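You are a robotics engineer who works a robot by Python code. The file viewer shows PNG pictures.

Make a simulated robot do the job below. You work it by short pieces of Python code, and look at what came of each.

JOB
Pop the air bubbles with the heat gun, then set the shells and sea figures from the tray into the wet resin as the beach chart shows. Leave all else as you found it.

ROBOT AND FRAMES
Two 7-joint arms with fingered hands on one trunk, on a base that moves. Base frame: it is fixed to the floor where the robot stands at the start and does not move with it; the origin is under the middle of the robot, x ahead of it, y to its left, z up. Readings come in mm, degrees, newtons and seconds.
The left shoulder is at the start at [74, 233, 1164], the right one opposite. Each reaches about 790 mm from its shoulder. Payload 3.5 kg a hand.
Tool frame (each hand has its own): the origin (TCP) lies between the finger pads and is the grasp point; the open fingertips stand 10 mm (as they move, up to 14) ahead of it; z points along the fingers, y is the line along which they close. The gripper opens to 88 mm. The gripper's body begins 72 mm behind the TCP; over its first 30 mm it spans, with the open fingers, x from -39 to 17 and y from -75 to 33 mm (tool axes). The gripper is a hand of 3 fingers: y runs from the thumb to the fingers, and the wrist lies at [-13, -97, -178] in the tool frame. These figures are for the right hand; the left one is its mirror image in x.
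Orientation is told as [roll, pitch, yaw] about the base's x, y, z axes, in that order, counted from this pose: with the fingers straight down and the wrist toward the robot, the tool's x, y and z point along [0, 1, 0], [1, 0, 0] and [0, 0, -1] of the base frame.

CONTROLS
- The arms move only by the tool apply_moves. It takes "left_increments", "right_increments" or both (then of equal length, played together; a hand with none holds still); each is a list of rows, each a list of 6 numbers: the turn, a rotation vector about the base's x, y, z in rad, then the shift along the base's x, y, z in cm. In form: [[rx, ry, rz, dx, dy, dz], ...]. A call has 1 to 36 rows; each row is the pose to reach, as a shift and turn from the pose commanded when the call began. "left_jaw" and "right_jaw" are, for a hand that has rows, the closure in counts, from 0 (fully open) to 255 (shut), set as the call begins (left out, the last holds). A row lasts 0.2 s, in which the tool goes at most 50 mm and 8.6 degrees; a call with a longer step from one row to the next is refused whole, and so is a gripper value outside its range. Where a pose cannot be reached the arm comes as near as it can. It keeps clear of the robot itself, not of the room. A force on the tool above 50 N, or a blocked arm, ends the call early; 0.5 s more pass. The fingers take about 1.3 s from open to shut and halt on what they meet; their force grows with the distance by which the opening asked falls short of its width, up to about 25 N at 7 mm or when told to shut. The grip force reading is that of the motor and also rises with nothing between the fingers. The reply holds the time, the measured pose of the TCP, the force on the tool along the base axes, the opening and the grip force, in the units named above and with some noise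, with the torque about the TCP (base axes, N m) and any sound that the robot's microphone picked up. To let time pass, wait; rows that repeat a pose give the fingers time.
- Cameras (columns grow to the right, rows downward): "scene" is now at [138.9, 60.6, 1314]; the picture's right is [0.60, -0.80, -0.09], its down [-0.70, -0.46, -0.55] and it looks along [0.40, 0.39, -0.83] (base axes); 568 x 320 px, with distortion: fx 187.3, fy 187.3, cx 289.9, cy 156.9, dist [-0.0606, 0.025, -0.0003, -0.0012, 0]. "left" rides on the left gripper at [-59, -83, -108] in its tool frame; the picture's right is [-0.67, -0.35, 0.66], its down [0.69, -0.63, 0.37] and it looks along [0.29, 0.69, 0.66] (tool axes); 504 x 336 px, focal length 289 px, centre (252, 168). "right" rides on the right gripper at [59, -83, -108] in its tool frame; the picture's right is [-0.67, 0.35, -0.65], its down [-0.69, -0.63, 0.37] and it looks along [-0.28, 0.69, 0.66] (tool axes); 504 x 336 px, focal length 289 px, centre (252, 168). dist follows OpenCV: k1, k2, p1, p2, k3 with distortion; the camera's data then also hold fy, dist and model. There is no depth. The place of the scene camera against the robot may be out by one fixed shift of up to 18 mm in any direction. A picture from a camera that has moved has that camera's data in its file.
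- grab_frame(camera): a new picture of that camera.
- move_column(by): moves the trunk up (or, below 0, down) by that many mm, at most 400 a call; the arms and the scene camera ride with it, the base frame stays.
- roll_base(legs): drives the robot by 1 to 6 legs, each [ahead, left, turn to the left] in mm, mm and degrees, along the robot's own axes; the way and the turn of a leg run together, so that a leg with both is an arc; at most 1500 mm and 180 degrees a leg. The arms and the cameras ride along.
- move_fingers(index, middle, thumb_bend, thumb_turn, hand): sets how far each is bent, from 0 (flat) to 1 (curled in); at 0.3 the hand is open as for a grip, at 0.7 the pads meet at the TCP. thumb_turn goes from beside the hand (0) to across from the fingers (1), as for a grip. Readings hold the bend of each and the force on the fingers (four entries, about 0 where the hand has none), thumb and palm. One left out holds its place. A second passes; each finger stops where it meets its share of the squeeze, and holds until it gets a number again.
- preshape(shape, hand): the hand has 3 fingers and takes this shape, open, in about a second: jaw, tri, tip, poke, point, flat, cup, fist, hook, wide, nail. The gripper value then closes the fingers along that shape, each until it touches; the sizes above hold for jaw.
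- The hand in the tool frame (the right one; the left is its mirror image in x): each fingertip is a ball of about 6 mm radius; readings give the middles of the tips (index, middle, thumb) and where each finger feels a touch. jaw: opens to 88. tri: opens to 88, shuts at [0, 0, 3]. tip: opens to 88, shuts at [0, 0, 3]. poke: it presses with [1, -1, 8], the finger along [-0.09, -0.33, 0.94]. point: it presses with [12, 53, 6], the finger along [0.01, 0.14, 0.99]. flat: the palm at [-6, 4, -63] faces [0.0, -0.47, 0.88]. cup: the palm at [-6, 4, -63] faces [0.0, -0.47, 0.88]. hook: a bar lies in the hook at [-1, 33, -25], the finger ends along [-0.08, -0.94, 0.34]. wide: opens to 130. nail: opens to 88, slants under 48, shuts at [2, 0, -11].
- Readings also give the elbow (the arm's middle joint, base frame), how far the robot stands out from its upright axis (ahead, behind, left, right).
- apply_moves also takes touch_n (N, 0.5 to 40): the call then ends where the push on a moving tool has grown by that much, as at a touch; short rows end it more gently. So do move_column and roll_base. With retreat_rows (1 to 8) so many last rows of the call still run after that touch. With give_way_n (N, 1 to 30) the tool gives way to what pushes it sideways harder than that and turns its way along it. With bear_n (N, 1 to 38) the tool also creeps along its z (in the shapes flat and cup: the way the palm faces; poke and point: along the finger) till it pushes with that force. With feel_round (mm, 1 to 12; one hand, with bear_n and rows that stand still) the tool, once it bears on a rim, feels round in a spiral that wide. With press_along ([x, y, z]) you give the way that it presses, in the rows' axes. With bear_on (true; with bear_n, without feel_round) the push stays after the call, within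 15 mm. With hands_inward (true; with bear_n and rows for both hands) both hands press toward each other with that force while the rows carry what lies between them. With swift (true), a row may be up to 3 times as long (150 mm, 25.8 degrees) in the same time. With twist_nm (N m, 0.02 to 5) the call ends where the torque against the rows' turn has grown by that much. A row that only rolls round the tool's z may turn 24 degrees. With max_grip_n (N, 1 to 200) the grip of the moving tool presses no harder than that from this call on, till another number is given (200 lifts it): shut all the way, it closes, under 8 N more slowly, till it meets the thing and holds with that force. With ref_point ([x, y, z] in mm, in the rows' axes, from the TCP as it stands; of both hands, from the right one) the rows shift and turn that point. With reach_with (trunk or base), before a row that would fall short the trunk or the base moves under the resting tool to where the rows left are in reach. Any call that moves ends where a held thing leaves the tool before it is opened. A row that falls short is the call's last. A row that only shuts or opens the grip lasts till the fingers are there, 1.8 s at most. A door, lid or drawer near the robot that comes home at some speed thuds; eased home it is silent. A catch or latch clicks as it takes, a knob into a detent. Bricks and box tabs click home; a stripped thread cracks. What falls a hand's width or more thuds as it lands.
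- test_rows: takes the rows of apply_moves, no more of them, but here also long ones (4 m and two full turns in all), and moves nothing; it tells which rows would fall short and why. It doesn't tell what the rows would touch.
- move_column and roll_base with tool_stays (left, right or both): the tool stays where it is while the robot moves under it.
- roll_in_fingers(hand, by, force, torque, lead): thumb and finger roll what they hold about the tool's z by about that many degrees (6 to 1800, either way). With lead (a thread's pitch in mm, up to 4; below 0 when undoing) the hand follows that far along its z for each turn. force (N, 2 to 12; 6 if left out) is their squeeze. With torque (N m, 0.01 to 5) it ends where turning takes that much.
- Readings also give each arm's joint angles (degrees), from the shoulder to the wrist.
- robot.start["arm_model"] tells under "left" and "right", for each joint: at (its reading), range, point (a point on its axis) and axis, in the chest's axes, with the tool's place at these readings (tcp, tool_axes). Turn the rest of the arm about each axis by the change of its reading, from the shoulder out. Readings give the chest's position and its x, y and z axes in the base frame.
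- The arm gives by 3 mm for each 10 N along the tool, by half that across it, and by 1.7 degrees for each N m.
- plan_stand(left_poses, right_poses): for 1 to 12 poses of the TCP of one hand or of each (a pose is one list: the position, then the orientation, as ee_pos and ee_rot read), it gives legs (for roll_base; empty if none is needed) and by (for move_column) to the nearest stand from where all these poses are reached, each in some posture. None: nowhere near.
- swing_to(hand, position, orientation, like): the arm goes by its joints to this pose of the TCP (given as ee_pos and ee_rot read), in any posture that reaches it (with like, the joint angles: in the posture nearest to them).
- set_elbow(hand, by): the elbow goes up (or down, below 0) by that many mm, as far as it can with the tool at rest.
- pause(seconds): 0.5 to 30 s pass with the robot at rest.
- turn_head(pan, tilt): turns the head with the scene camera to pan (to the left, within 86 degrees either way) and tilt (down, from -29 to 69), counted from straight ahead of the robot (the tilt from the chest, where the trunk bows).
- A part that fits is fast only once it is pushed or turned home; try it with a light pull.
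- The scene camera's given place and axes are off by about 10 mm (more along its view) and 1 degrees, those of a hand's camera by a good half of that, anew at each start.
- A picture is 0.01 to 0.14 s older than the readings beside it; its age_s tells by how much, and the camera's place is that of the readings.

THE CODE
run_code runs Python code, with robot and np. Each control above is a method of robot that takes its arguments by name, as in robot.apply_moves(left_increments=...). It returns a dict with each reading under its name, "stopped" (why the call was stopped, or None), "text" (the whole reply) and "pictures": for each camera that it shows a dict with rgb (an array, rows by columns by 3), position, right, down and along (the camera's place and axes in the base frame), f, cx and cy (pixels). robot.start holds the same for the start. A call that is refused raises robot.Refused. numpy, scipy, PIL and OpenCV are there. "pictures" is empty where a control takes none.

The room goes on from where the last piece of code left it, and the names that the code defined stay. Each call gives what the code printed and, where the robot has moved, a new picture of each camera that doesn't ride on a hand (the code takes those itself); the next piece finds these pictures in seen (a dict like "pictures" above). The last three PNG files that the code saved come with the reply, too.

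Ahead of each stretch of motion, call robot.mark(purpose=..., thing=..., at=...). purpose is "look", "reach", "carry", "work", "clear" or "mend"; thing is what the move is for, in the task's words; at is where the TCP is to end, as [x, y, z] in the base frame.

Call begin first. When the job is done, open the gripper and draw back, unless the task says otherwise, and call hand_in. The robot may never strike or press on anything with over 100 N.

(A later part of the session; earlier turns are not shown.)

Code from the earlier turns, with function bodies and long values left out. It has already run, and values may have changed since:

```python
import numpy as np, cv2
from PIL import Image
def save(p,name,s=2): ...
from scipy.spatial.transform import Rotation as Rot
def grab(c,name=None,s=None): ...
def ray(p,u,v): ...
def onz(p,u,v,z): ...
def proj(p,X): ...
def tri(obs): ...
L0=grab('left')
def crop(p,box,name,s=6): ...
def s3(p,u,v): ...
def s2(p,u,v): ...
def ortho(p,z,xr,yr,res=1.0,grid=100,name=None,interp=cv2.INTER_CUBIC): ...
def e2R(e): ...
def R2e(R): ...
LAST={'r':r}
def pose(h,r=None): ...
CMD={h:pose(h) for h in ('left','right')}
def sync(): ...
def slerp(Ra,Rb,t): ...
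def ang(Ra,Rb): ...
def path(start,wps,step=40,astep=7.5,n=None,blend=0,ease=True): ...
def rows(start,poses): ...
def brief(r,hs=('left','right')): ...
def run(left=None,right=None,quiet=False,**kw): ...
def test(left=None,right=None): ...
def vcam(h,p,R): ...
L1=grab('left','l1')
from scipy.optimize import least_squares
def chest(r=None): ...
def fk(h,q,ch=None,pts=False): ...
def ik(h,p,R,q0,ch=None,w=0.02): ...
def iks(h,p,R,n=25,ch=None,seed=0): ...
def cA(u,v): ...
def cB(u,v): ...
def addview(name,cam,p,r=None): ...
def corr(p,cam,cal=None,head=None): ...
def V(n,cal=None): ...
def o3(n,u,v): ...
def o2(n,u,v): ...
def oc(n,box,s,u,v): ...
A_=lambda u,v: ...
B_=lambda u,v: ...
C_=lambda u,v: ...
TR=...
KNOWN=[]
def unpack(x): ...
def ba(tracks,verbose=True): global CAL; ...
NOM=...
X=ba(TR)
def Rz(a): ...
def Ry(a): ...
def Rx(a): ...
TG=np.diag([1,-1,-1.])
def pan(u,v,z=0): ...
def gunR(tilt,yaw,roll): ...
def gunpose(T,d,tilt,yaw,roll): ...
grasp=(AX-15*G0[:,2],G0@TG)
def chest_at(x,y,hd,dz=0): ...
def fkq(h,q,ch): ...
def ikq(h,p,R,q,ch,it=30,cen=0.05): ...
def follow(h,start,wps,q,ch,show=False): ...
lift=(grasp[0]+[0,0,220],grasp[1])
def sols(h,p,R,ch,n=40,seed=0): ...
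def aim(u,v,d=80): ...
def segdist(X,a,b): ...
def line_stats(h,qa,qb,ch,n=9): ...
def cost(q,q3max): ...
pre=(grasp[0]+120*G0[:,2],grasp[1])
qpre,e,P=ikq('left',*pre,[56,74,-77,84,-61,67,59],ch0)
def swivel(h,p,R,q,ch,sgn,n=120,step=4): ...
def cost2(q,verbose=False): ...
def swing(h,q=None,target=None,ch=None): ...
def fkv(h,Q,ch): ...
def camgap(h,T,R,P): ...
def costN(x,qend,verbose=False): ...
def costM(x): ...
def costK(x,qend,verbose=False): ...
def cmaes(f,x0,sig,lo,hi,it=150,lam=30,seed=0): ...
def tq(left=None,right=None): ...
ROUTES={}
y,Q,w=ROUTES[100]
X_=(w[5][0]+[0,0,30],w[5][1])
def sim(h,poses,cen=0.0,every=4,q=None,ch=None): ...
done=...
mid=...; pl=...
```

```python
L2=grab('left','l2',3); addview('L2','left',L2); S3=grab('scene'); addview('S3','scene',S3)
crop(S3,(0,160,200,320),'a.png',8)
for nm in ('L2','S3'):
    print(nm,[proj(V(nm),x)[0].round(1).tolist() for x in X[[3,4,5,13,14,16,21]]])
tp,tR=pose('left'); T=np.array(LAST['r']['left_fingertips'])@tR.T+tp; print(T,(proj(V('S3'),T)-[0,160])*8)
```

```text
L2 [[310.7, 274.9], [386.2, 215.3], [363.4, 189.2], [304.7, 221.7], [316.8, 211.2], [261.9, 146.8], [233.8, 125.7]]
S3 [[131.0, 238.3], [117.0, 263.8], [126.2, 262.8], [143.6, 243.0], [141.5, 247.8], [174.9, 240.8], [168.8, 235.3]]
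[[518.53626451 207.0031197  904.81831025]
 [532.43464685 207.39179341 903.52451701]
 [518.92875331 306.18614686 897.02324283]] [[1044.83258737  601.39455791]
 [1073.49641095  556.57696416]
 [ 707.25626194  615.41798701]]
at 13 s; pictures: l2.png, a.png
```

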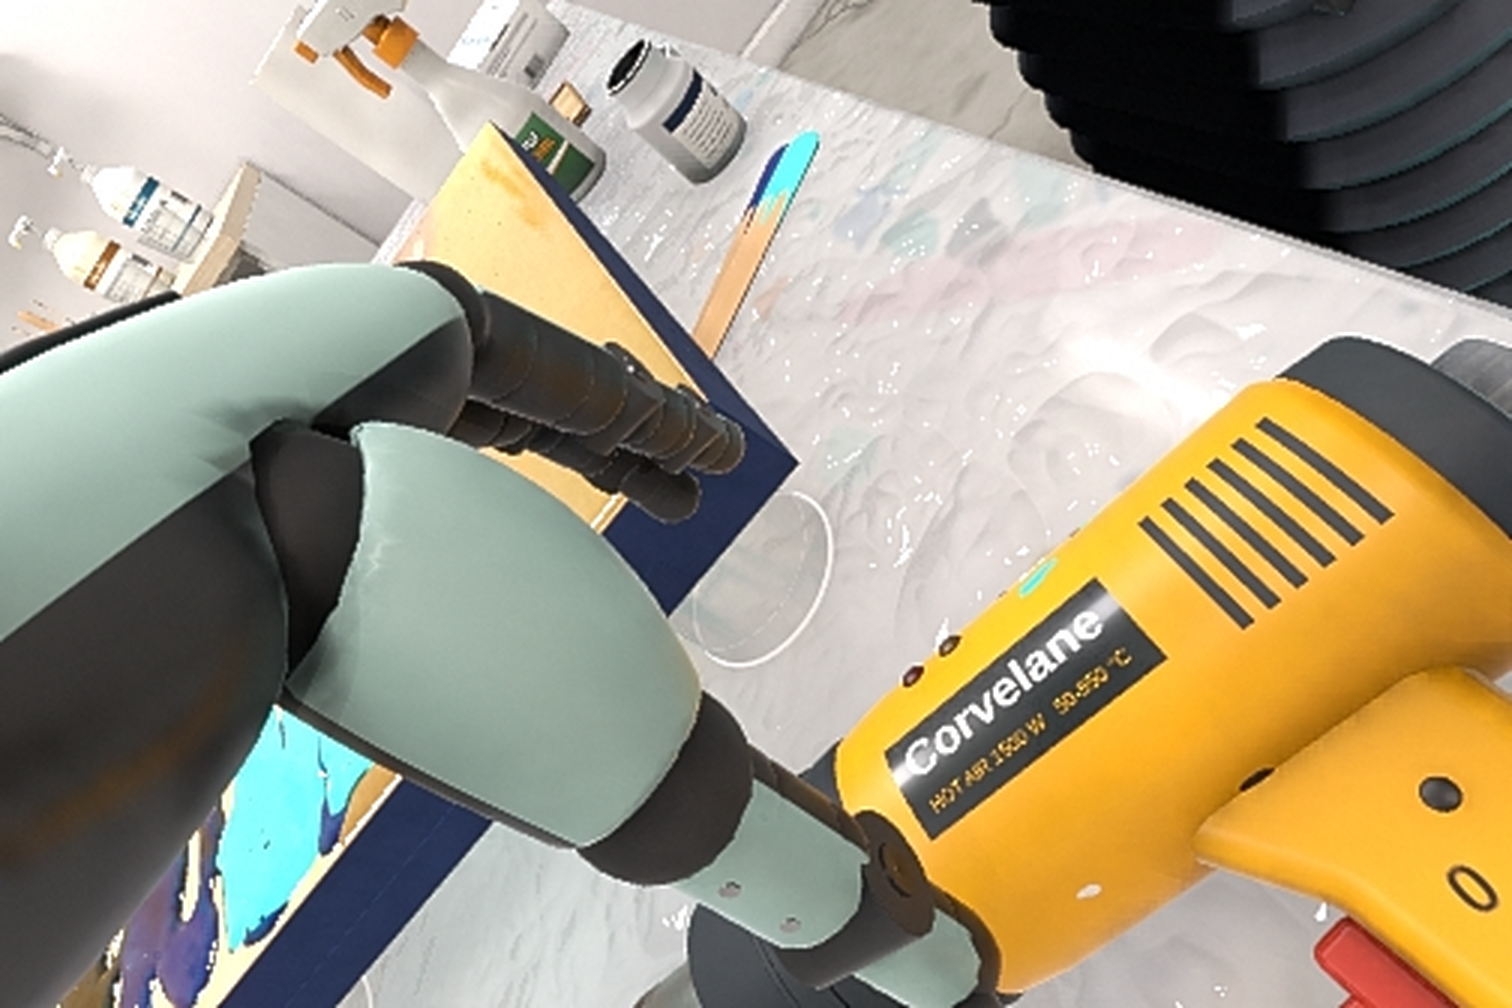

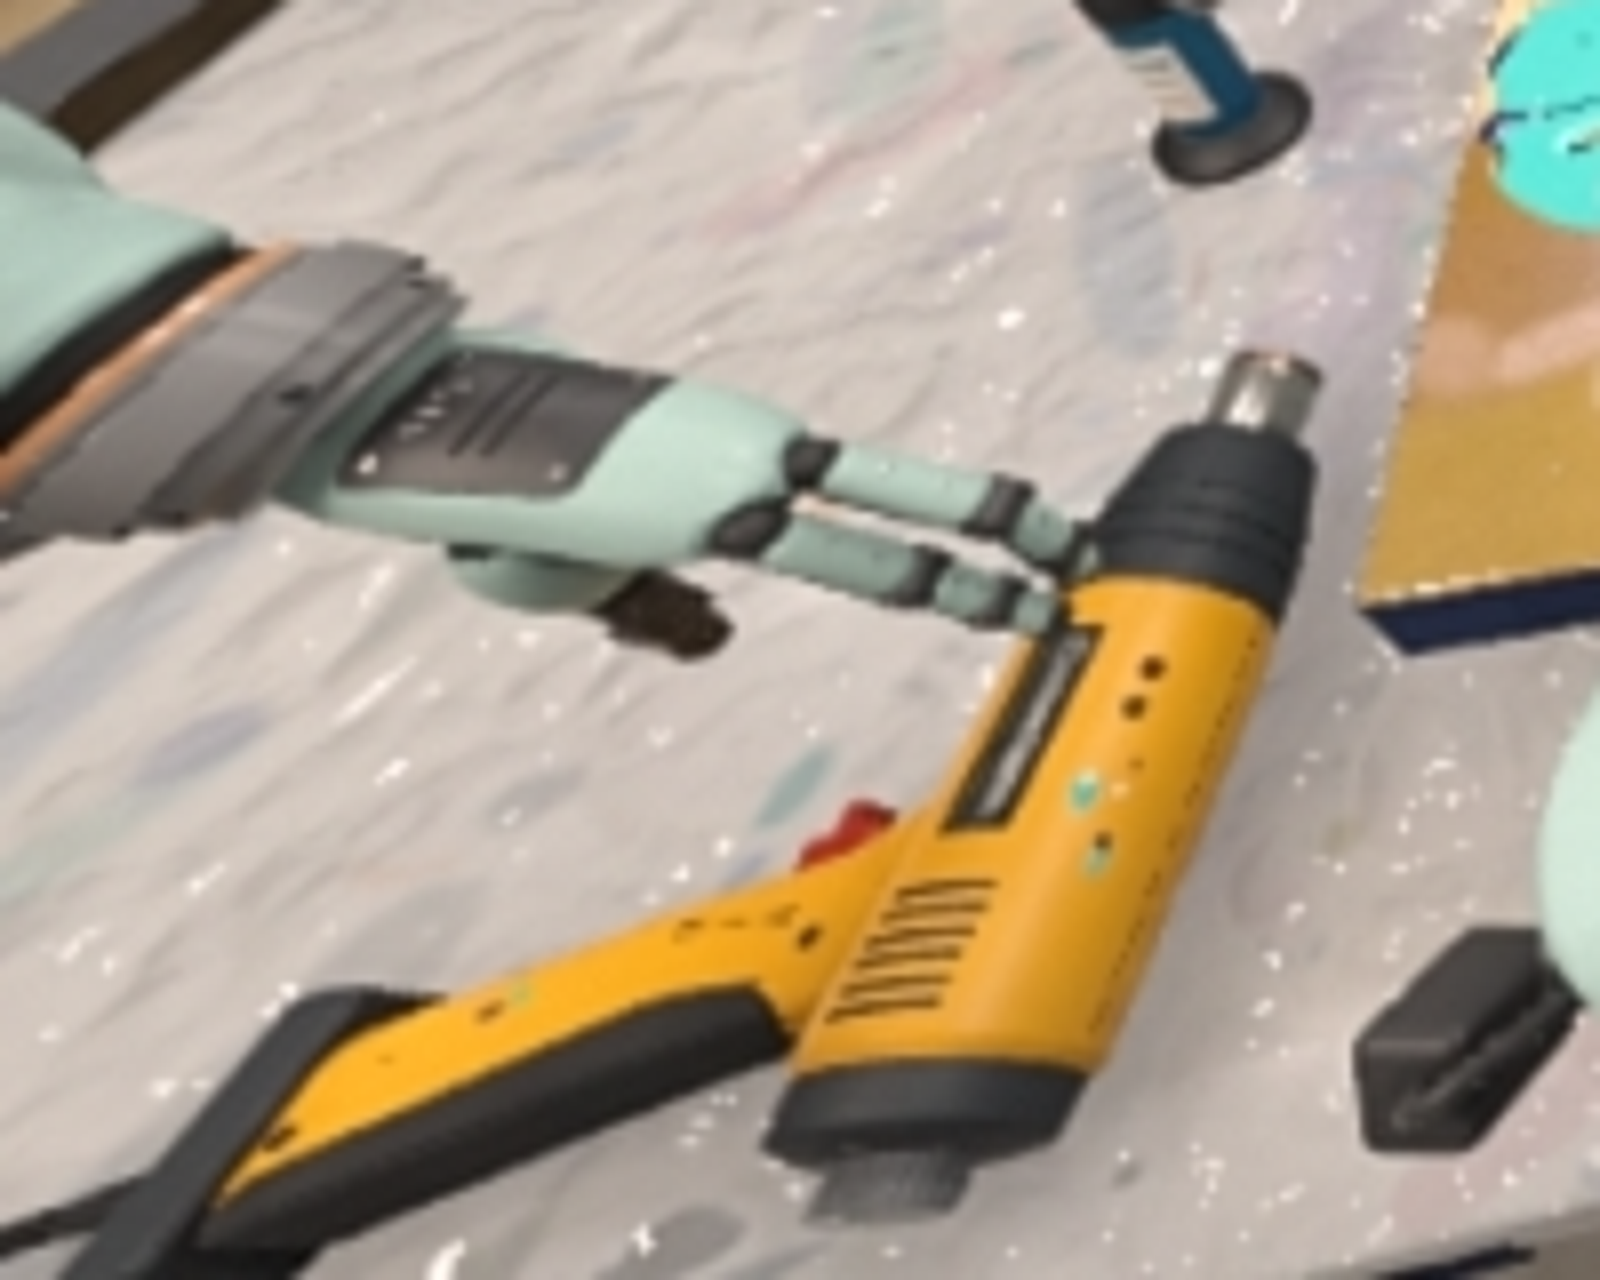

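```python
D_=lambda u,v:o3('L2',u,v); E_=lambda u,v:oc('S3',(0,160),8,u,v)
for i,ob in [(0,D_(1441,794)),(0,E_(808,936)),(1,D_(1473,888)),(3,D_(932,840)),(4,D_(1168,657)),(4,E_(940,832)),(5,D_(1097,577)),(6,D_(1245,627)),(7,D_(1390,518)),(8,D_(1088,891)),(13,D_(912,677)),(14,D_(949,645)),(16,D_(799,463)),(9,E_(279,1137)),(32,D_(766,298)),(33,D_(912,237))]:
    TR[i].append(ob)
TR[15]=[B_(822,512),C_(1017,494),E_(1086,790),D_(1038,577)]
TR.append([D_(490,121),o3('S2',1021,617),o2('R1',772,640)])
KNOWN+= []
X=ba(TR)
for i in (0,1,2,3,4,5,6,7,8,10,11,12,13,14,15,16,21,22,32,33,34): print(i,X[i].round(1),[ (n,round(float(np.linalg.norm(proj(V(n),X[i])[0]-[u,v])),1)) for n,u,v in TR[i]])
# barrel from silhouettes
def o_(ob): return (V(ob[0]),ob[1],ob[2])
sil=[D_(860,720),D_(1000,598),D_(1150,475),D_(1240,395),D_(1060,965),D_(1150,900),B_(310,612),B_(400,720),B_(700,332),B_(900,468),B_(1020,560),B_(760,1105)]
sil2=[E_(1260,660),E_(1130,1010),E_(1030,630),E_(960,760),C_(1135,420),C_(1100,700),C_(880,380),C_(845,520)]
def fb(x):
    a=np.array([520,x[0],x[1]]); d=Rz(x[2])@Ry(x[3])@[1,0,0]; out=[]
    for k,ob in enumerate(sil+sil2):
        o,dd=ray(*o_(ob)); n=np.cross(d,dd); out.append((abs((o-a)@n/np.linalg.norm(n))-x[4])*(1 if k<len(sil) else .4))
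    for i in (3,4,5,6,7,8): out.append(np.linalg.norm(np.cross(X[i]-a,d))-x[4])
    return out
s=least_squares(fb,[247,797,3.4,0,36],loss='soft_l1'); print(s.x.round(2),np.round(s.fun,1))
for uv in [(1080,165),(1020,70),(990,10)]:
    o,d=ray(*o_(D_(*uv))); c=np.array([155,-146]); t=((c-o[:2])@d[:2])/(d[:2]@d[:2]); print((o+t*d).round(),np.linalg.norm((o+t*d)[:2]-c))
```

```text
left [-2.65  1.71  6.07 -1.04  0.08 -0.37]
right [-4.01  4.83 -9.03  0.43 -0.6   0.06]
scene [ 1.59  1.   -1.27 -0.18 -0.08  0.15]
shift [ 7.66 -5.13 -0.88]
tips [-1.2 -0.1  1.6 -0.5 -0.3  0.5  0.5  0.1] rms 0.41
0 [461.5 296.2 810.6] [('L0', 0.4), ('L1', 0.3), ('S1', 0.1), ('S2', 0.5), ('L2', 0.2), ('S3', 0.2)]
1 [467.7 309.5 809.7] [('L0', 0.4), ('L1', 0.5), ('L2', 0.1)]
2 [465.6 334.9 808.2] [('L0', 0.3), ('L1', 0.3)]
3 [543.7 263.5 830.4] [('L0', 0.7), ('L1', 0.5), ('L2', 0.1)]
4 [481.5 260.1 831.8] [('L0', 0.0), ('L1', 0.3), ('S1', 0.8), ('L2', 0.6), ('S3', 0.7)]
5 [482.6 238.6 834.5] [('L0', 0.1), ('L1', 0.2), ('L2', 0.2)]
6 [467.  262.6 829.4] [('L0', 0.2), ('L1', 0.4), ('L2', 0.2)]
7 [437.  261.2 830.6] [('L0', 0.2), ('L1', 0.5), ('L2', 0.3)]
8 [523.9 282.4 813.6] [('L0', 0.4), ('L1', 0.4), ('L2', 0.1)]
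10 [518.5 374.8 760.2] [('L0', 0.2), ('L1', 0.3), ('S1', 0.1), ('S2', 0.1)]
11 [623.  439.6 757.3] [('L0', 0.2), ('L1', 0.5), ('S1', 0.4), ('S2', 0.1)]
12 [517.9 457.5 763.5] [('L0', 0.6), ('L1', 0.5), ('S1', 0.1)]
13 [532.8 226.  827.1] [('L1', 0.3), ('S1', 0.3), ('S2', 0.9), ('S0', 0.2), ('L2', 0.3)]
14 [520.6 225.1 826.9] [('L1', 0.3), ('S1', 0.2), ('S2', 0.8), ('S0', 0.4), ('L2', 0.4)]
15 [494.1 225.9 828.5] [('L1', 0.4), ('S1', 0.7), ('S3', 0.4), ('L2', 0.5)]
16 [535.4 140.2 830.3] [('R0', 1.4), ('R1', 0.1), ('S0', 0.6), ('S1', 0.8), ('S2', 2.1), ('L2', 0.6)]
21 [534.4 138.8 870.3] [('S0', 0.6), ('S1', 0.2), ('S2', 0.3), ('R0', 0.3)]
22 [981.  226.5 871.3] [('S0', 0.6), ('S1', 0.4), ('S2', 0.6)]
32 [542.2 -58.5 761. ] [('R0', 0.2), ('R1', 0.2), ('L2', 0.6)]
33 [467.2  -7.3 758.4] [('R0', 0.8), ('R1', 0.6), ('L2', 0.6)]
34 [ 621.3 -306.7  869.6] [('L2', 0.3), ('S2', 0.4), ('R1', 0.3)]
[2.4814e+02 7.9807e+02 3.8000e+00 3.5000e-01 3.6330e+01] [-0.3 -0.2 -1.4 -1.  -0.5 -1.1  0.8  1.5  0.3  1.6  1.2 -0.7 -1.2  0.3
 -0.1 -0.1  0.3 -0.2 -0.2  0.2 -1.   0.2  0.5 -0.6  0.6  0.9]
[ 360. -185.  581.] 208.2816706189439
[ 357. -186.  669.] 205.51844187112098
[ 351. -187.  712.] 200.6093231675171
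at 13 s; pictures: none, as the robot has not moved
```

```python
G0=Rz(3.8)@Rx(-5.5); AX=np.array([520,248.1,797.5])
grasp=(AX-15*G0[:,2],G0@TG)
robot.mark(purpose='reach',thing='heat gun',at=list(map(float,grasp[0])))
r=run(left=path(CMD['left'],[(AX+22*G0[:,2],grasp[1])],step=35))
if not r['stopped']:
    r=run(left=path(CMD['left'],[grasp],step=5,ease=False),touch_n=4)
L3=grab('left','l3',3); addview('L3','left',L3)
```

```text
t 15.3 stopped None
left [517.5, 250.0, 819.2] [-0.1, -5.6, -86.3] F [0.6, 0.0, 0.4] T [0.0, 0.0, 0.0] w 88.1 g 0.1 ff [0.0, 0.0, 0.0, 0.0, 0.0, 0.1] 
   q [55.3, 78.8, -71.3, 88.4, -63.7, 70.9, 61.9] elb [265.9, 387.4, 1120.2]
  >> left joints allow a turn about the tool's z of: [220.0, -50.0]
resync left
t 17.7 stopped stopped in row 8 (left hand): the force on the tool changed by as much as was asked; the commanded pose now lies on the row's line, as far along as the tool got
left [520.8, 247.6, 786.8] [-0.1, -5.5, -86.3] F [0.4, -1.2, 0.4] T [0.03, 0.0, 0.0] w 85.9 g 0.0 ff [1.4, 0.0, 0.1, 0.0, 0.0, 0.0] 
   q [53.2, 74.8, -72.0, 84.4, -63.9, 69.1, 60.0] elb [274.5, 381.1, 1103.8]
  >> left_touch: [[-6.2, 33.7, -29.2], -, -]
  >> left joints allow a turn about the tool's z of: [220.0, -50.0]
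  >> stopped in row 8 (left hand): the force on the tool changed by as much as was asked; the commanded pose now lies on the row's line, as far along as the tool got
at 18 s; pictures: scene, l3.png
```

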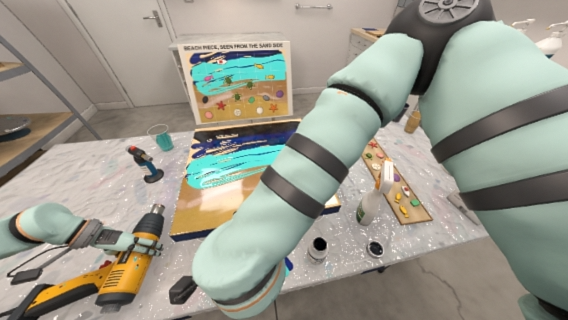

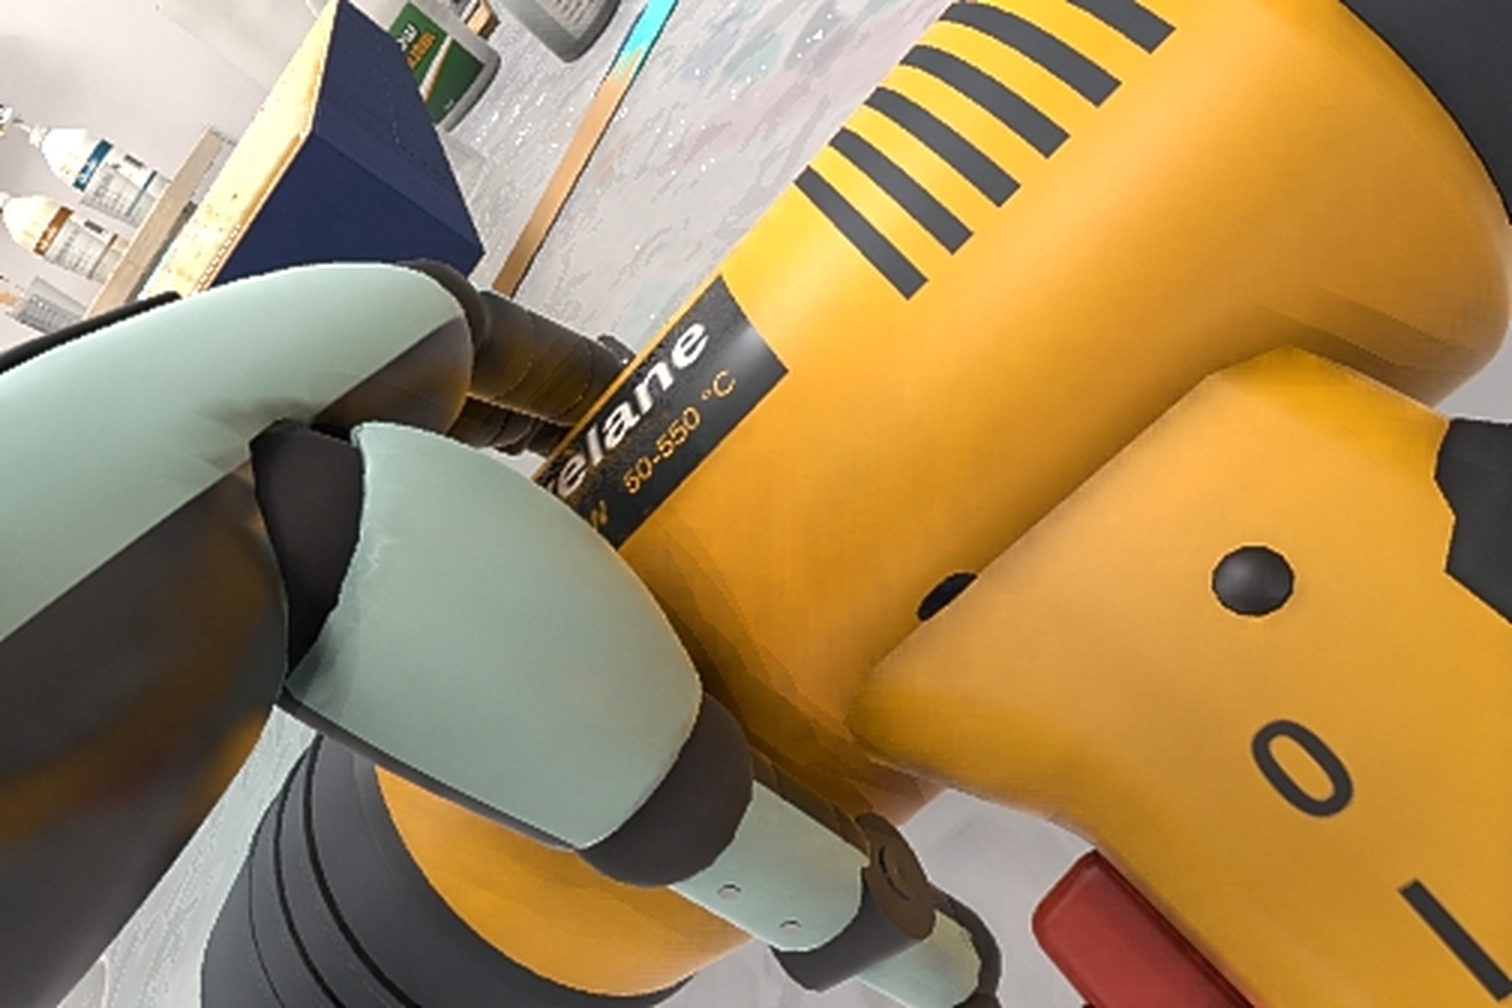

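```python
robot.mark(purpose='reach',thing='heat gun',at=list(map(float,CMD['left'][0])))
r=run(left=[CMD['left']]*2,left_jaw=255)
print(r['left_fingertips'],r['left_bend'])
L4=grab('left','l4',2)
```

```text
t 18.6 stopped None
left [520.8, 247.4, 787.2] [-0.1, -5.5, -86.3] F [1.1, -3.1, 1.9] T [0.01, 0.04, -0.02] w 76.0 g 0.0 ff [3.3, 0.4, 0.1, 0.0, 0.1, 0.1] 
   q [53.2, 74.8, -72.0, 84.4, -63.9, 69.1, 60.0] elb [274.5, 381.1, 1103.8]
  >> left_mean force: [0.42, -2.78, 1.05]
  >> left_touch: [[-6.9, 30.0, -30.1], [8.8, 33.4, 1.0], -]
  >> right_mean force: [0.03, -0.02, 0.16]
  >> left joints allow a turn about the tool's z of: [220.0, -50.0]
[[-4.3, 50.1, 2.2], [9.6, 38.6, 3.7], [0.0, -48.9, 0.7]] [0.29, 0.4, 0.35, 0.98]
at 19 s; pictures: scene, l4.png
```

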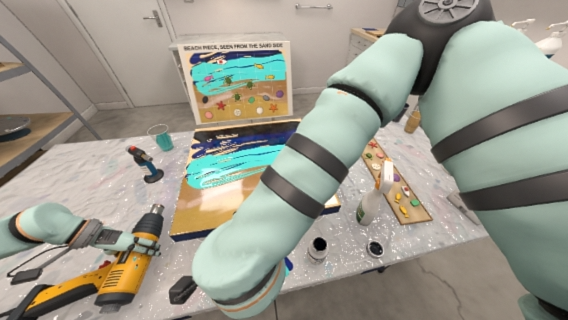

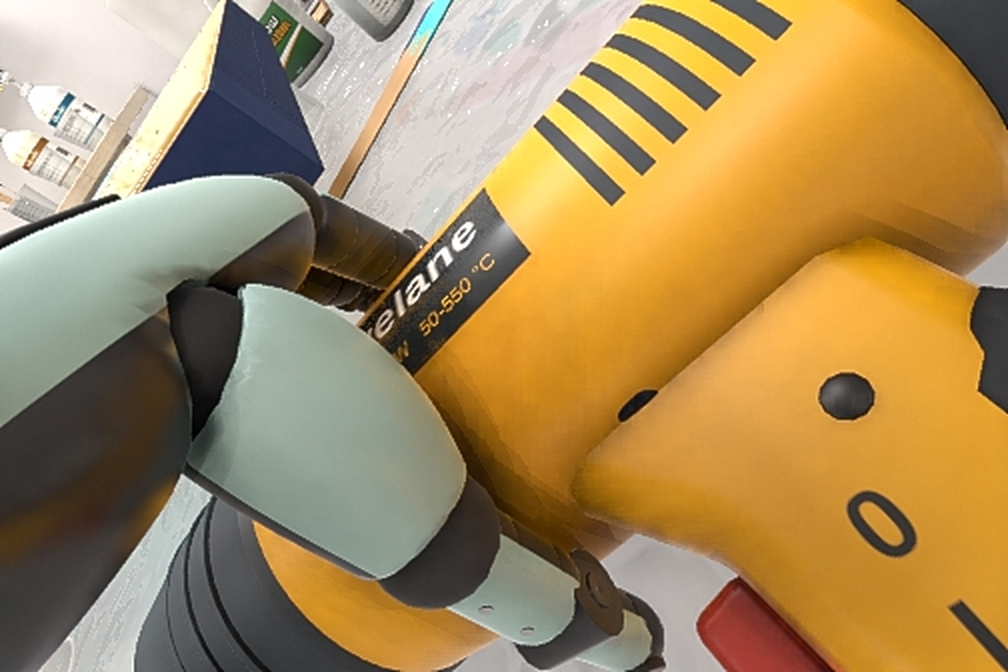

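```python
r=robot.pause(seconds=0.7); LAST['r']=r; brief(r,['left']); print(r['left_fingertips'],r['left_bend'])
L4=grab('left','l4',2)
```

```text
t 19.3 stopped None
left [520.6, 248.6, 786.1] [-0.4, -5.5, -86.0] F [-0.6, 0.7, 2.7] T [0.0, 0.05, 0.04] w 71.3 g 25.3 ff [23.5, 9.5, 0.1, 0.0, 33.8, 0.0] 
   q [53.3, 74.8, -72.0, 84.3, -63.9, 69.3, 59.9] elb [275.1, 378.2, 1101.0]
  >> left_mean force: [0.05, -1.45, 2.48]
  >> left_touch: [[-5.7, 35.5, -19.0], [8.3, 35.4, 2.2], [-1.1, -35.9, -18.2]]
  >> right_mean force: [0.09, -0.04, -0.36]
[[-5.6, 43.6, 3.2], [9.4, 37.7, 3.0], [-0.5, -39.4, 2.8]] [0.36, 0.41, 0.38, 0.98]
at 19 s; pictures: scene, l4.png
```

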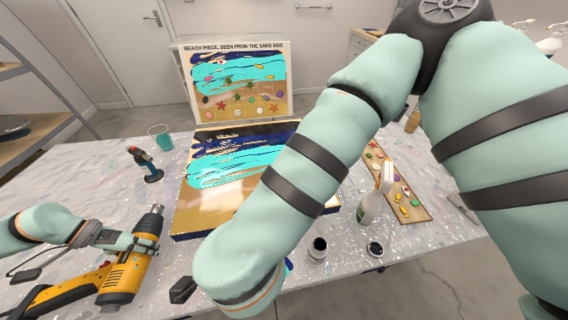

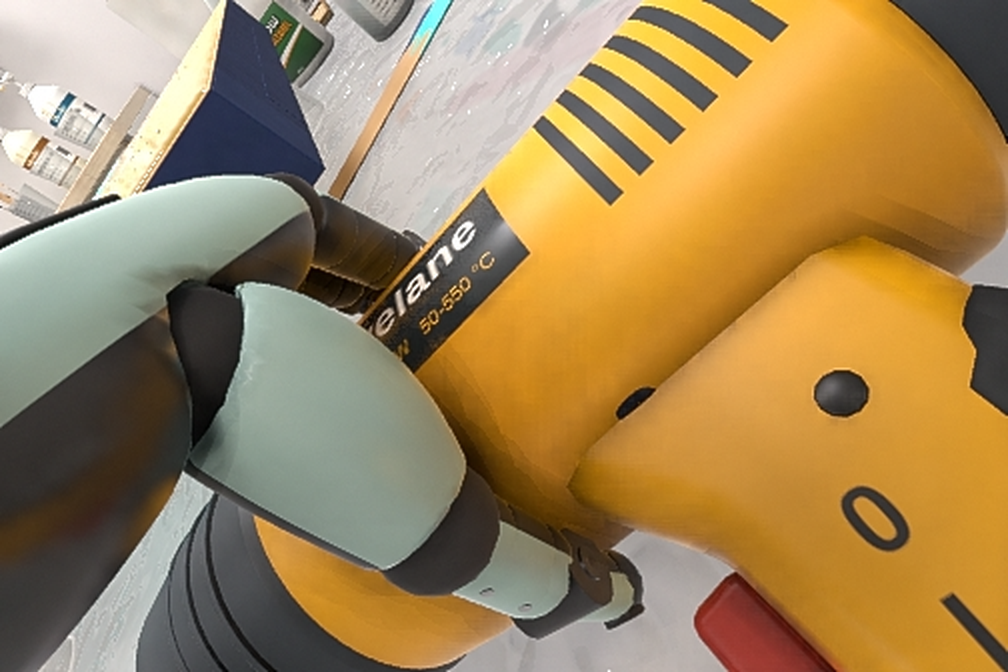

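```python
GRASP=(CMD['left'][0].copy(),CMD['left'][1].copy()); GRASP_MEAS=pose('left'); LG=L4
robot.mark(purpose='carry',thing='heat gun',at=[600,150,1100])
up=(GRASP[0]+[0,0,35],GRASP[1])
r=run(left=path(CMD['left'],[up],step=12)+[up]*2)
print(r['left_fingertips'])
L5=grab('left','l5',2)
```

```text
t 21.0 stopped None
left [519.2, 247.6, 821.5] [0.2, -5.6, -86.2] F [-0.1, -0.7, -6.9] T [-0.31, -0.19, 0.12] w 70.8 g 25.1 ff [21.7, 9.1, 0.1, 0.0, 32.1, 0.1] 
   q [55.2, 79.1, -70.7, 89.2, -63.7, 70.4, 62.5] elb [268.8, 386.4, 1122.7]
  >> left_mean force: [-0.53, 0.26, -6.54]
  >> left_touch: [[-5.8, 35.5, -17.8], [9.4, 34.5, 1.8], [-0.9, -35.9, -17.9]]
  >> right_mean force: [-0.01, -0.36, 0.12]
  >> left joints allow a turn about the tool's z of: [220.0, -50.0]
[[-5.1, 41.8, 3.7], [9.4, 36.9, 4.1], [-0.5, -39.4, 2.8]]
at 21 s; pictures: scene, l5.png
```

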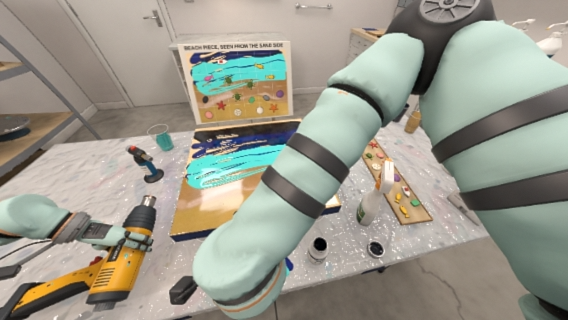

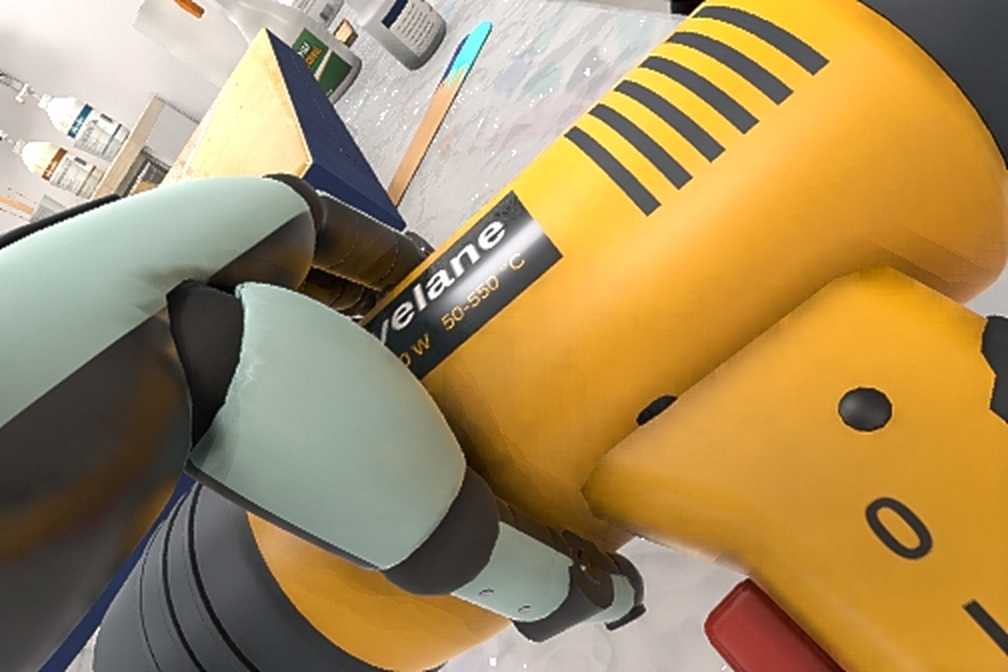

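```python
GW=Rz(3.8)@Rx(-5.5); AXW=np.array([520,248.1,798.0])
def toG(Xw): return (np.atleast_2d(Xw)-AXW)@GW
print(toG(X[[0,1,2,3,4,5,6,7,13,14]]).round(1))
F_=lambda u,v:o3('L3',u,v)
for i,ob in [(0,F_(1253,581)),(1,F_(1302,768)),(4,F_(789,370)),(6,F_(908,299)),(16,F_(485,251)),(21,F_(309,135))]: TR[i].append(ob)
X=ba(TR)
def oncyl(p,u,v,rad=36.3):
    o,d=ray(p,u,v); o=toG(o)[0]; d=d@GW
    a=d[1:]@d[1:]; b=2*o[1:]@d[1:]; c=o[1:]@o[1:]-rad**2; t=(-b-np.sqrt(b*b-4*a*c))/(2*a); return o+t*d
def onside(p,u,v,zz):
    o,d=ray(p,u,v); o=toG(o)[0]; d=d@GW; return o+d*(zz-o[2])/d[2]
print(toG(X[[0,1,2,4,6]]).round(1))
zs=toG(X[1])[0,2]
f3=[(789,370),(908,299),(926,282),(955,253),(972,235),(1003,206),(1020,186),(1051,158),(1069,137),(1100,107),(1120,85),(1153,53),(1175,30)]
GP=[oncyl(V('L3'),*F_(u,v)[1:]) for u,v in f3]+[toG(X[0])[0],toG(X[1])[0],onside(V('L3'),*F_(1409,886)[1:],zs)]
GUV=np.array([F_(u,v)[1:] for u,v in f3+[(1253,581),(1302,768),(1409,886)]],np.float32); GP=np.array(GP); print(GP.round(1))
def gray(p): return cv2.cvtColor(np.ascontiguousarray(p['rgb']),cv2.COLOR_RGB2GRAY)
def hcam(h,cal=None):
    return corr(dict(NOM[h],f=289.2,cx=252.,cy=168.),h,cal)
def pnp(uv,x0=None,ok=None):
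    c=hcam('left'); ok=np.ones(len(uv),bool) if ok is None else ok
    def f(x): return (proj(c,GP[ok]@(Rot.from_rotvec(x[3:]).as_matrix()@TG).T+x[:3])-uv[ok]).ravel()
    s=least_squares(f,np.r_[0,0,-12,0,0,0] if x0 is None else x0,loss='soft_l1',x_scale=[1,1,1,.02,.02,.02]); return s.x,np.sqrt(np.mean(s.fun**2))
GT={'p':L3,'uv':GUV,'x':pnp(GUV)[0]}; print('L3',GT['x'][:3].round(1),np.degrees(GT['x'][3:]).round(1))
def bw(p):
    g=p['rgb'][...,0].astype(np.float32); g=g/(cv2.GaussianBlur(g,(0,0),12)+8); return np.clip((g-0.4)*300,0,255).astype(np.uint8)
def gtrack(p,name=None):
    uv,st,er=cv2.calcOpticalFlowPyrLK(bw(GT['p']),bw(p),GT['uv'].astype(np.float32).reshape(-1,1,2),None,winSize=(41,41),maxLevel=3)
    uv,st,er=cv2.calcOpticalFlowPyrLK(bw(GT['p']),bw(p),GT['uv'].astype(np.float32).reshape(-1,1,2),uv,winSize=(13,13),maxLevel=0,flags=cv2.OPTFLOW_USE_INITIAL_FLOW)
    uv=uv.reshape(-1,2); x,e=pnp(uv,GT['x'],st.ravel()>0)
    uv2=proj(hcam('left'),GP@(Rot.from_rotvec(x[3:]).as_matrix()@TG).T+x[:3])
    GT.update(p=p,uv=uv2,x=x); print('gun in hand',x[:3].round(1),np.degrees(x[3:]).round(1),'rms',round(e,2))
    if name:
        im=cv2.resize(p['rgb'],None,fx=2,fy=2,interpolation=cv2.INTER_CUBIC)
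        for u,v in uv2: cv2.circle(im,(int(2*u+1),int(2*v+1)),3,(255,0,0),1)
        Image.fromarray(im).save(name)
gtrack(L4); gtrack(L5,'a.png')
```

```text
[[-55.2  50.5  17.5]
 [-48.1  63.4  17.8]
 [-48.5  88.8  18.8]
 [ 24.6  10.7  33.6]
 [-37.7  11.2  35.1]
 [-38.  -10.5  35.6]
 [-52.   14.9  32.9]
 [-82.   15.3  34.2]
 [ 11.3 -25.6  26.7]
 [ -0.9 -25.7  26.5]]
left [-3.05  2.01  6.4  -0.96  0.16 -0.43]
right [-4.04  4.85 -9.33  0.43 -0.6   0.05]
scene [ 1.59  0.81 -1.14 -0.19 -0.08  0.15]
shift [ 7.64 -5.1  -0.7 ]
tips [-0.9 -0.4  1.9 -0.7 -0.3  0.5  0.5  0.1] rms 0.43
[[-55.1  50.3  17.9]
 [-48.3  63.1  18.5]
 [-48.4  88.6  19. ]
 [-37.8  11.1  35. ]
 [-51.5  14.7  33.2]]
[[-38.   10.8  34.6]
 [-51.3  14.6  33.2]
 [-53.6  14.7  33.2]
 [-57.3  14.8  33.2]
 [-59.5  14.7  33.2]
 [-63.2  14.9  33.1]
 [-65.4  14.7  33.2]
 [-68.9  14.9  33.1]
 [-71.1  14.7  33.2]
 [-74.5  14.8  33.1]
 [-76.9  14.7  33.2]
 [-80.3  14.8  33.1]
 [-82.7  14.8  33.2]
 [-55.1  50.3  17.9]
 [-48.3  63.1  18.5]
 [-48.3  72.   18.5]]
L3 [ -0.7   0.8 -12.8] [0.1 0.3 0.1]
gun in hand [ -0.5  -0.2 -11.9] [ 0.4  0.3 -0. ] rms 0.08
gun in hand [  0.   -0.1 -12.4] [-1.4  6.6  0.2] rms 0.66
at 21 s; pictures: a.png
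```

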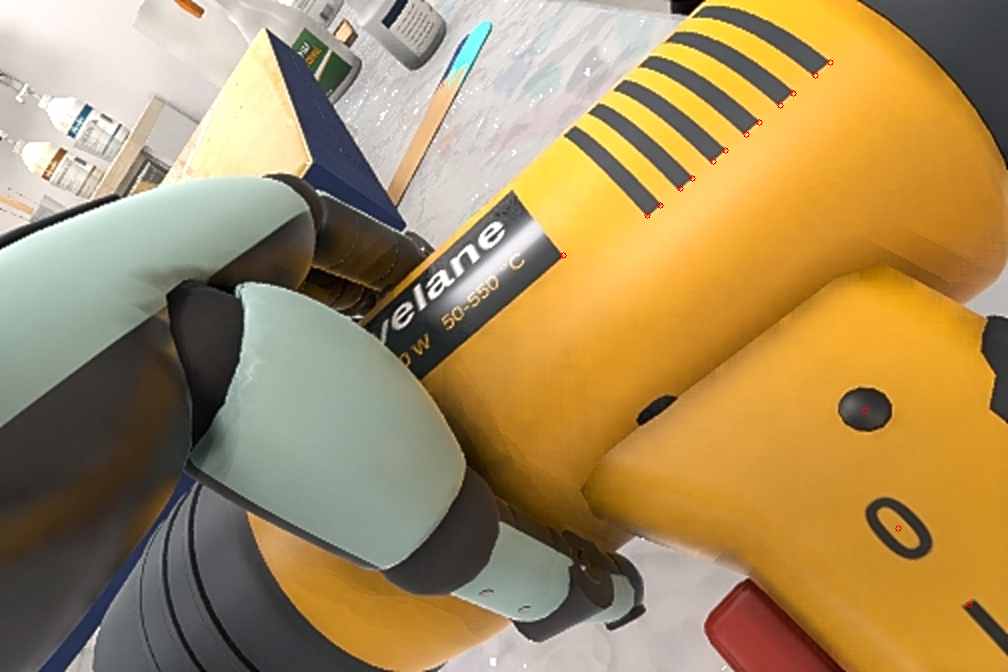

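```python
sh=np.array([269,-363,1169.])
Rf=Rz(11)@e2R((0,-50,0))
for z in (1150,1000,900):
    for d in (720,760,800,840,880,920,960,1000):
        p=np.array([269,-363,z])+d*Rz(11)[:,0]
        s=tq(right=[(p,Rf)]); i=s.find('short by'); print(z,d,s[i:i+130] if i>0 else s)
```

```text
1150 720 short by 220.0 mm and 20.0 degrees; another posture of the arm reaches the last pose; with reach_with the robot looks for a place 
1150 760 short by 199.0 mm and 18.0 degrees; another posture of the arm reaches the last pose; with reach_with the robot looks for a place 
1150 800 short by 130.0 mm and 11.0 degrees; the last pose is in reach with the trunk moved by -50.0 mm; with reach_with the robot looks fo
1150 840 short by 64.0 mm and 5.0 degrees; no clear posture reaches the last pose from here; it does with the base 100.0 mm ahead and 0.0 t
1150 880 short by 109.0 mm and 8.0 degrees; no clear posture reaches the last pose from here; it does with the base 100.0 mm ahead and 0.0 
1150 920 short by 157.0 mm and 11.0 degrees; no clear posture reaches the last pose from here; it does with the base 200.0 mm ahead and 0.0
1150 960 short by 205.0 mm and 14.0 degrees; no clear posture reaches the last pose from here; it does with the base 200.0 mm ahead and 0.0
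1150 1000 short by 253.0 mm and 16.0 degrees; no clear posture reaches the last pose from here; it does with the base 300.0 mm ahead and 0.0
1000 720 short by 292.0 mm and 29.0 degrees; another posture of the arm reaches the last pose; with reach_with the robot looks for a place 
1000 760 short by 309.0 mm and 28.0 degrees; another posture of the arm reaches the last pose; with reach_with the robot looks for a place 
1000 800 short by 316.0 mm and 27.0 degrees; the last pose is in reach with the trunk moved by -150.0 mm; with reach_with the robot looks f
1000 840 short by 327.0 mm and 26.0 degrees; the last pose is in reach with the trunk moved by -150.0 mm; with reach_with the robot looks f
1000 880 short by 315.0 mm and 25.0 degrees; no clear posture reaches the last pose from here; it does with the base 100.0 mm ahead and 0.0
1000 920 short by 161.0 mm and 12.0 degrees; no clear posture reaches the last pose from here; it does with the base 200.0 mm ahead and 0.0
1000 960 short by 205.0 mm and 14.0 degrees; no clear posture reaches the last pose from here; it does with the base 200.0 mm ahead and 0.0
1000 1000 short by 251.0 mm and 17.0 degrees; no clear posture reaches the last pose from here; it does with the base 200.0 mm ahead and 0.0
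900 720 short by 326.0 mm and 32.0 degrees; another posture of the arm reaches the last pose; with reach_with the robot looks for a place 
900 760 short by 338.0 mm and 31.0 degrees; the last pose is in reach with the trunk moved by -100.0 mm; with reach_with the robot looks f
900 800 short by 342.0 mm and 30.0 degrees; the last pose is in reach with the trunk moved by -150.0 mm; with reach_with the robot looks f
900 840 short by 370.0 mm and 30.0 degrees; the last pose is in reach with the trunk moved by -200.0 mm; with reach_with the robot looks f
900 880 short by 383.0 mm and 30.0 degrees; the last pose is in reach with the trunk moved by -200.0 mm; with reach_with the robot looks f
900 920 short by 361.0 mm and 27.0 degrees; no clear posture reaches the last pose from here; it does with the base 200.0 mm ahead and 0.0
900 960 short by 224.0 mm and 15.0 degrees; no clear posture reaches the last pose from here; it does with the base 200.0 mm ahead and 0.0
900 1000 short by 266.0 mm and 17.0 degrees; no clear posture reaches the last pose from here; it does with the base 200.0 mm ahead and 0.0
at 21 s; pictures: scene
```

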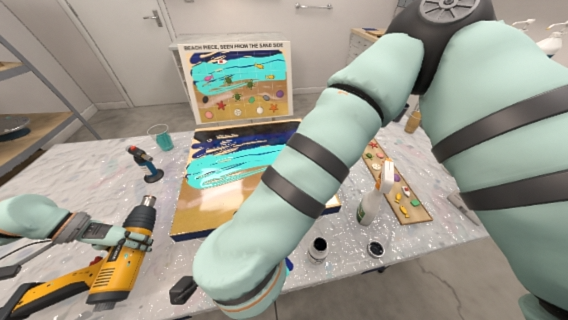

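```python
for nm,obs in [('base top front',[A_(483,470),B_(360,884),D_(1316,953),F_(1034,925)]),('base bottom front',[A_(417,570),B_(277,975)]),('rib tip low',[A_(404,519),B_(274,910)]),('rib tip high',[A_(417,497),B_(296,887)])]:
    P_,e=tri([o_(o) for o in obs]); print(nm,toG(P_).round(1),e)
for zz in (8,0,-8): print(zz,[onside(V('L1'),*B_(u,v)[1:],zz).round(1).tolist() for u,v in [(360,884),(325,908),(296,887),(274,910),(300,942),(277,975),(400,902),(305,1003)]])
crop(L1,(365,160,405,195),'a.png',25); crop(L0,(380,70,415,105),'b.png',25)
def gun_in_hand():
    x=GT['x']; return x[:3],Rot.from_rotvec(x[3:]).as_matrix()@TG
def gun_world(lp=None):
    p,R=lp or pose('left'); t,Q=gun_in_hand(); return p+R@t,R@Q
def hand_for(gp,G):
    t,Q=gun_in_hand(); R=G@Q.T; return gp-R@t,R
GS=gunR(85,30,8)
holdA=hand_for(np.array([527,218,1130.]),GS)
pl=path(CMD['left'],[(CMD['left'][0]+[0,0,110],slerp(CMD['left'][1],holdA[1],0.1)),holdA],step=35,astep=7,blend=60)
sim('left',pl); print(tq(left=pl))
for p,R in pl[::2]:
    gp,G=gun_world((p,R)); print('foot',(gp+G@[-100,185,0]).round(),'nozzle',(gp+G@[142,0,0]).round())
```

```text
base top front [[-20.2  58.9   7. ]] [0.7, 0.7, 0.2, 0.1]
base bottom front [[-24.4  79.7   6.6]] [0.3, 0.3]
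rib tip low [[-14.7  73.2   7.9]] [0.5, 0.5]
rib tip high [[-12.5  68.2   6.2]] [0.2, 0.2]
8 [[-20.1, 59.3, 8.0], [-19.9, 66.3, 8.0], [-13.3, 68.0, 8.0], [-14.3, 73.4, 8.0], [-22.3, 73.1, 8.0], [-24.9, 79.5, 8.0], [-27.2, 56.0, 8.0], [-32.2, 78.4, 8.0]]
0 [[-15.9, 60.3, 0.0], [-15.6, 67.5, 0.0], [-8.8, 69.3, 0.0], [-9.9, 74.9, 0.0], [-18.1, 74.5, 0.0], [-20.7, 81.2, 0.0], [-23.1, 57.0, 0.0], [-28.3, 80.0, 0.0]]
-8 [[-11.6, 61.4, -8.0], [-11.3, 68.8, -8.0], [-4.3, 70.6, -8.0], [-5.5, 76.3, -8.0], [-13.9, 75.9, -8.0], [-16.6, 82.8, -8.0], [-19.1, 58.0, -8.0], [-24.3, 81.6, -8.0]]
3 [522. 244. 942.] [ 57.  88. -63.  92. -50.  81.  60.] 0 elb [ 238.  397. 1163.] wr [ 513.  392. 1081.]
7 [ 526.  229. 1023.] [ 49.  92. -56.  92. -22.  85.  49.] 0 elb [ 214.  401. 1165.] wr [ 488.  419. 1080.]
11 [ 530.  213. 1100.] [ 40.  94. -50.  99.   7.  84.  39.] 0 elb [ 197.  402. 1163.] wr [ 466.  402. 1064.]
13 [ 532.  207. 1128.] [ 37.  94. -48. 103.  18.  84.  35.] 0 elb [ 193.  402. 1161.] wr [ 460.  383. 1059.]
every row is in reach
foot [410. 424. 814.] nozzle [661. 261. 868.]
foot [406. 416. 864.] nozzle [661. 267. 938.]
foot [400. 389. 883.] nozzle [660. 275. 994.]
foot [398. 350. 885.] nozzle [ 658.  282. 1028.]
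foot [399. 303. 896.] nozzle [ 656.  287. 1059.]
foot [403. 251. 916.] nozzle [ 653.  290. 1086.]
foot [412. 196. 947.] nozzle [ 650.  289. 1112.]
at 21 s; pictures: scene, a.png, b.png
```

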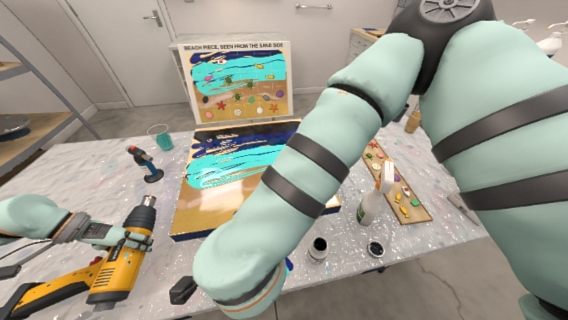

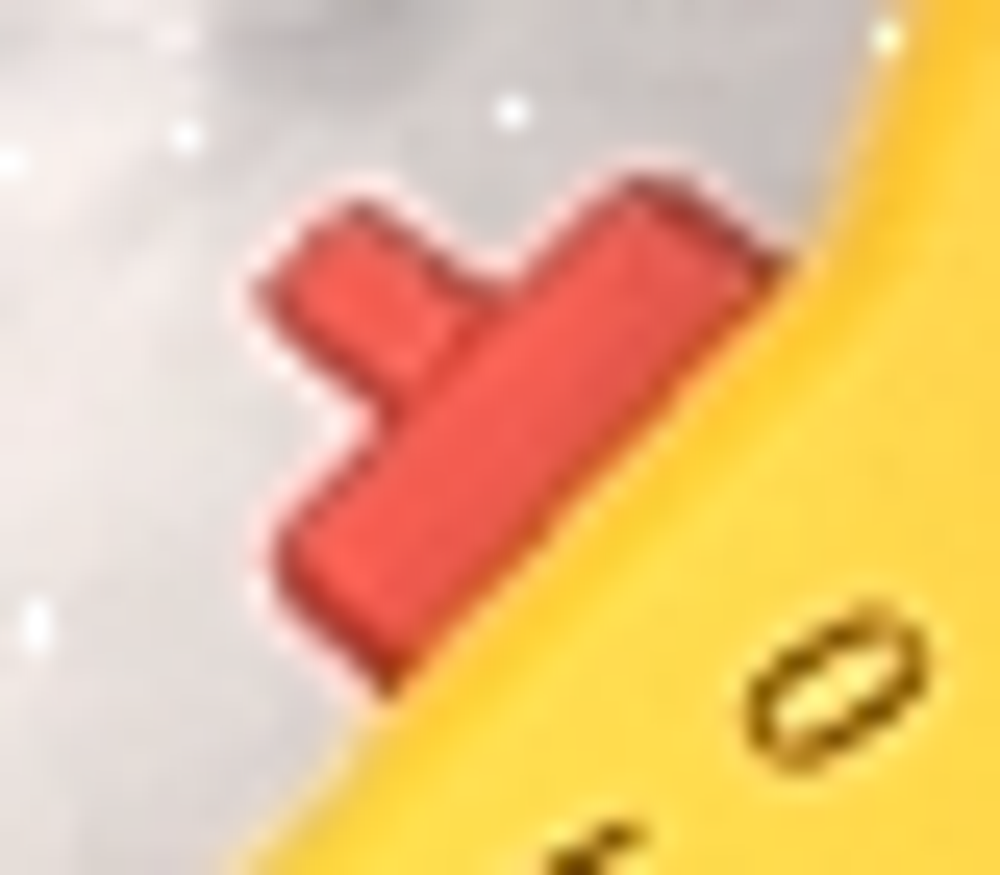

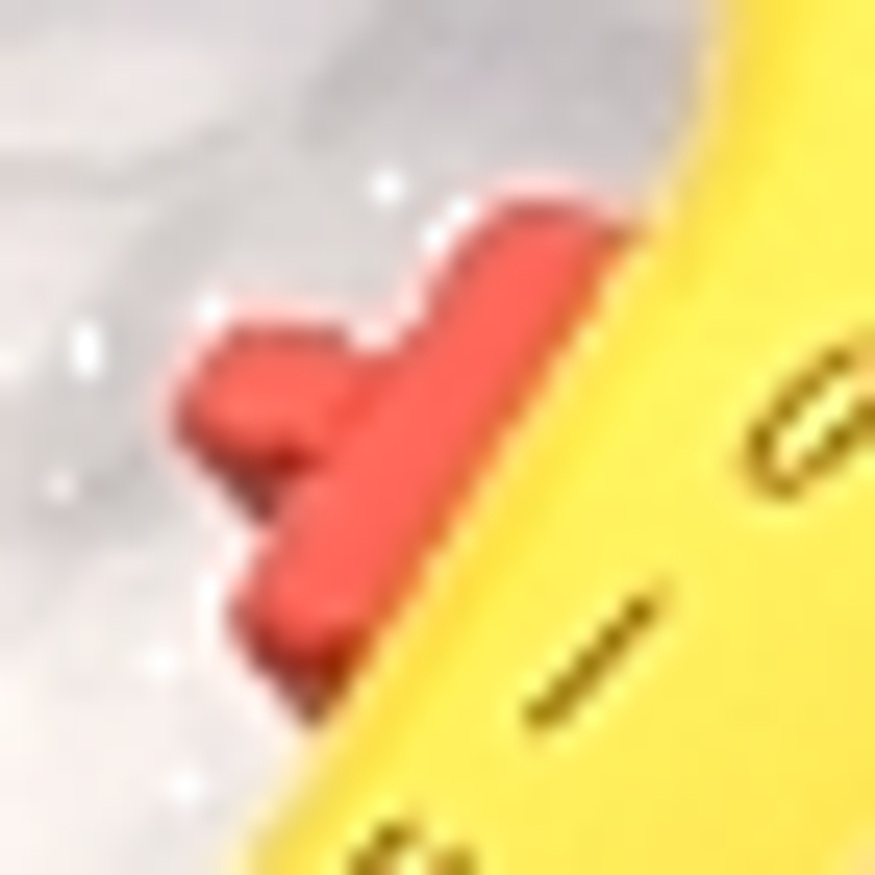

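```python
SS=np.array([-0.207,0.978,0]); SN=np.array([0.978,0.207,0]); SZ=np.array([0,0,1.]); RIB=np.array([-22,69.5,0])
TIP=np.array([0.8,1.8,3.0])
def poke_pose(gw,s,n,z,th=-15):
    gp,G=gw; t=np.radians(th)
    tz=np.cos(t)*SZ+np.sin(t)*SN; ty=np.cos(t)*SN-np.sin(t)*SZ; R=G@np.array([np.cross(ty,tz),ty,tz]).T
    return gp+G@(RIB+s*SS+n*SN+z*SZ)-R@TIP,R
gw=gun_world(holdA)
wait=poke_pose(gw,-6,25,-130)
print(wait[0],R2e(wait[1]))
pr=path(CMD['right'],[(CMD['right'][0]+[0,20,70],slerp(CMD['right'][1],wait[1],.15)),wait],step=35,astep=7.5,blend=60)
sim('right',pr)
pl=path(CMD['left'],[(CMD['left'][0]+[0,0,110],slerp(CMD['left'][1],holdA[1],0.1)),holdA],n=len(pr),step=35,astep=7,blend=60)
more=[poke_pose(gw,-13,8,-30),poke_pose(gw,-13,6.5,-3),poke_pose(gw,4,6.5,-3)]
test(left=pl,right=pr+more)
```

```text
[ 583.84724426  109.47559544 1042.83122617] [102.43639341  14.11039241  47.03623643]
3 [ 501.  -32. 1022.] [ 105.   45.  -79.  131. -138.   82.  -83.] 0 elb [ 564. -394. 1236.] wr [ 457. -131. 1193.]
7 [ 532.   22. 1030.] [  80.   43.  -63.  119. -130.   58.  -90.] 0 elb [ 565. -426. 1117.] wr [ 541. -141. 1150.]
11 [ 564.   76. 1038.] [  63.   29.  -50.   99. -102.   39. -116.] 0 elb [ 536. -390. 1009.] wr [ 608. -119. 1073.]
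14 [ 584.  109. 1043.] [  55.   13.  -39.   81.  -81.   42. -146.] 0 elb [ 499. -330.  958.] wr [ 636.  -85. 1017.]
every row is in reach
left fingertips at the last pose, as now bent (base frame): [[534.0, 197.0, 1168.0], [547.0, 204.0, 1162.0], [526.0, 207.0, 1088.0]]
right fingertips at the last pose, as now bent (base frame): [[502.0, 211.0, 1060.0], [525.0, 178.0, 1043.0], [527.0, 182.0, 1055.0]]
at 21 s; pictures: scene
```

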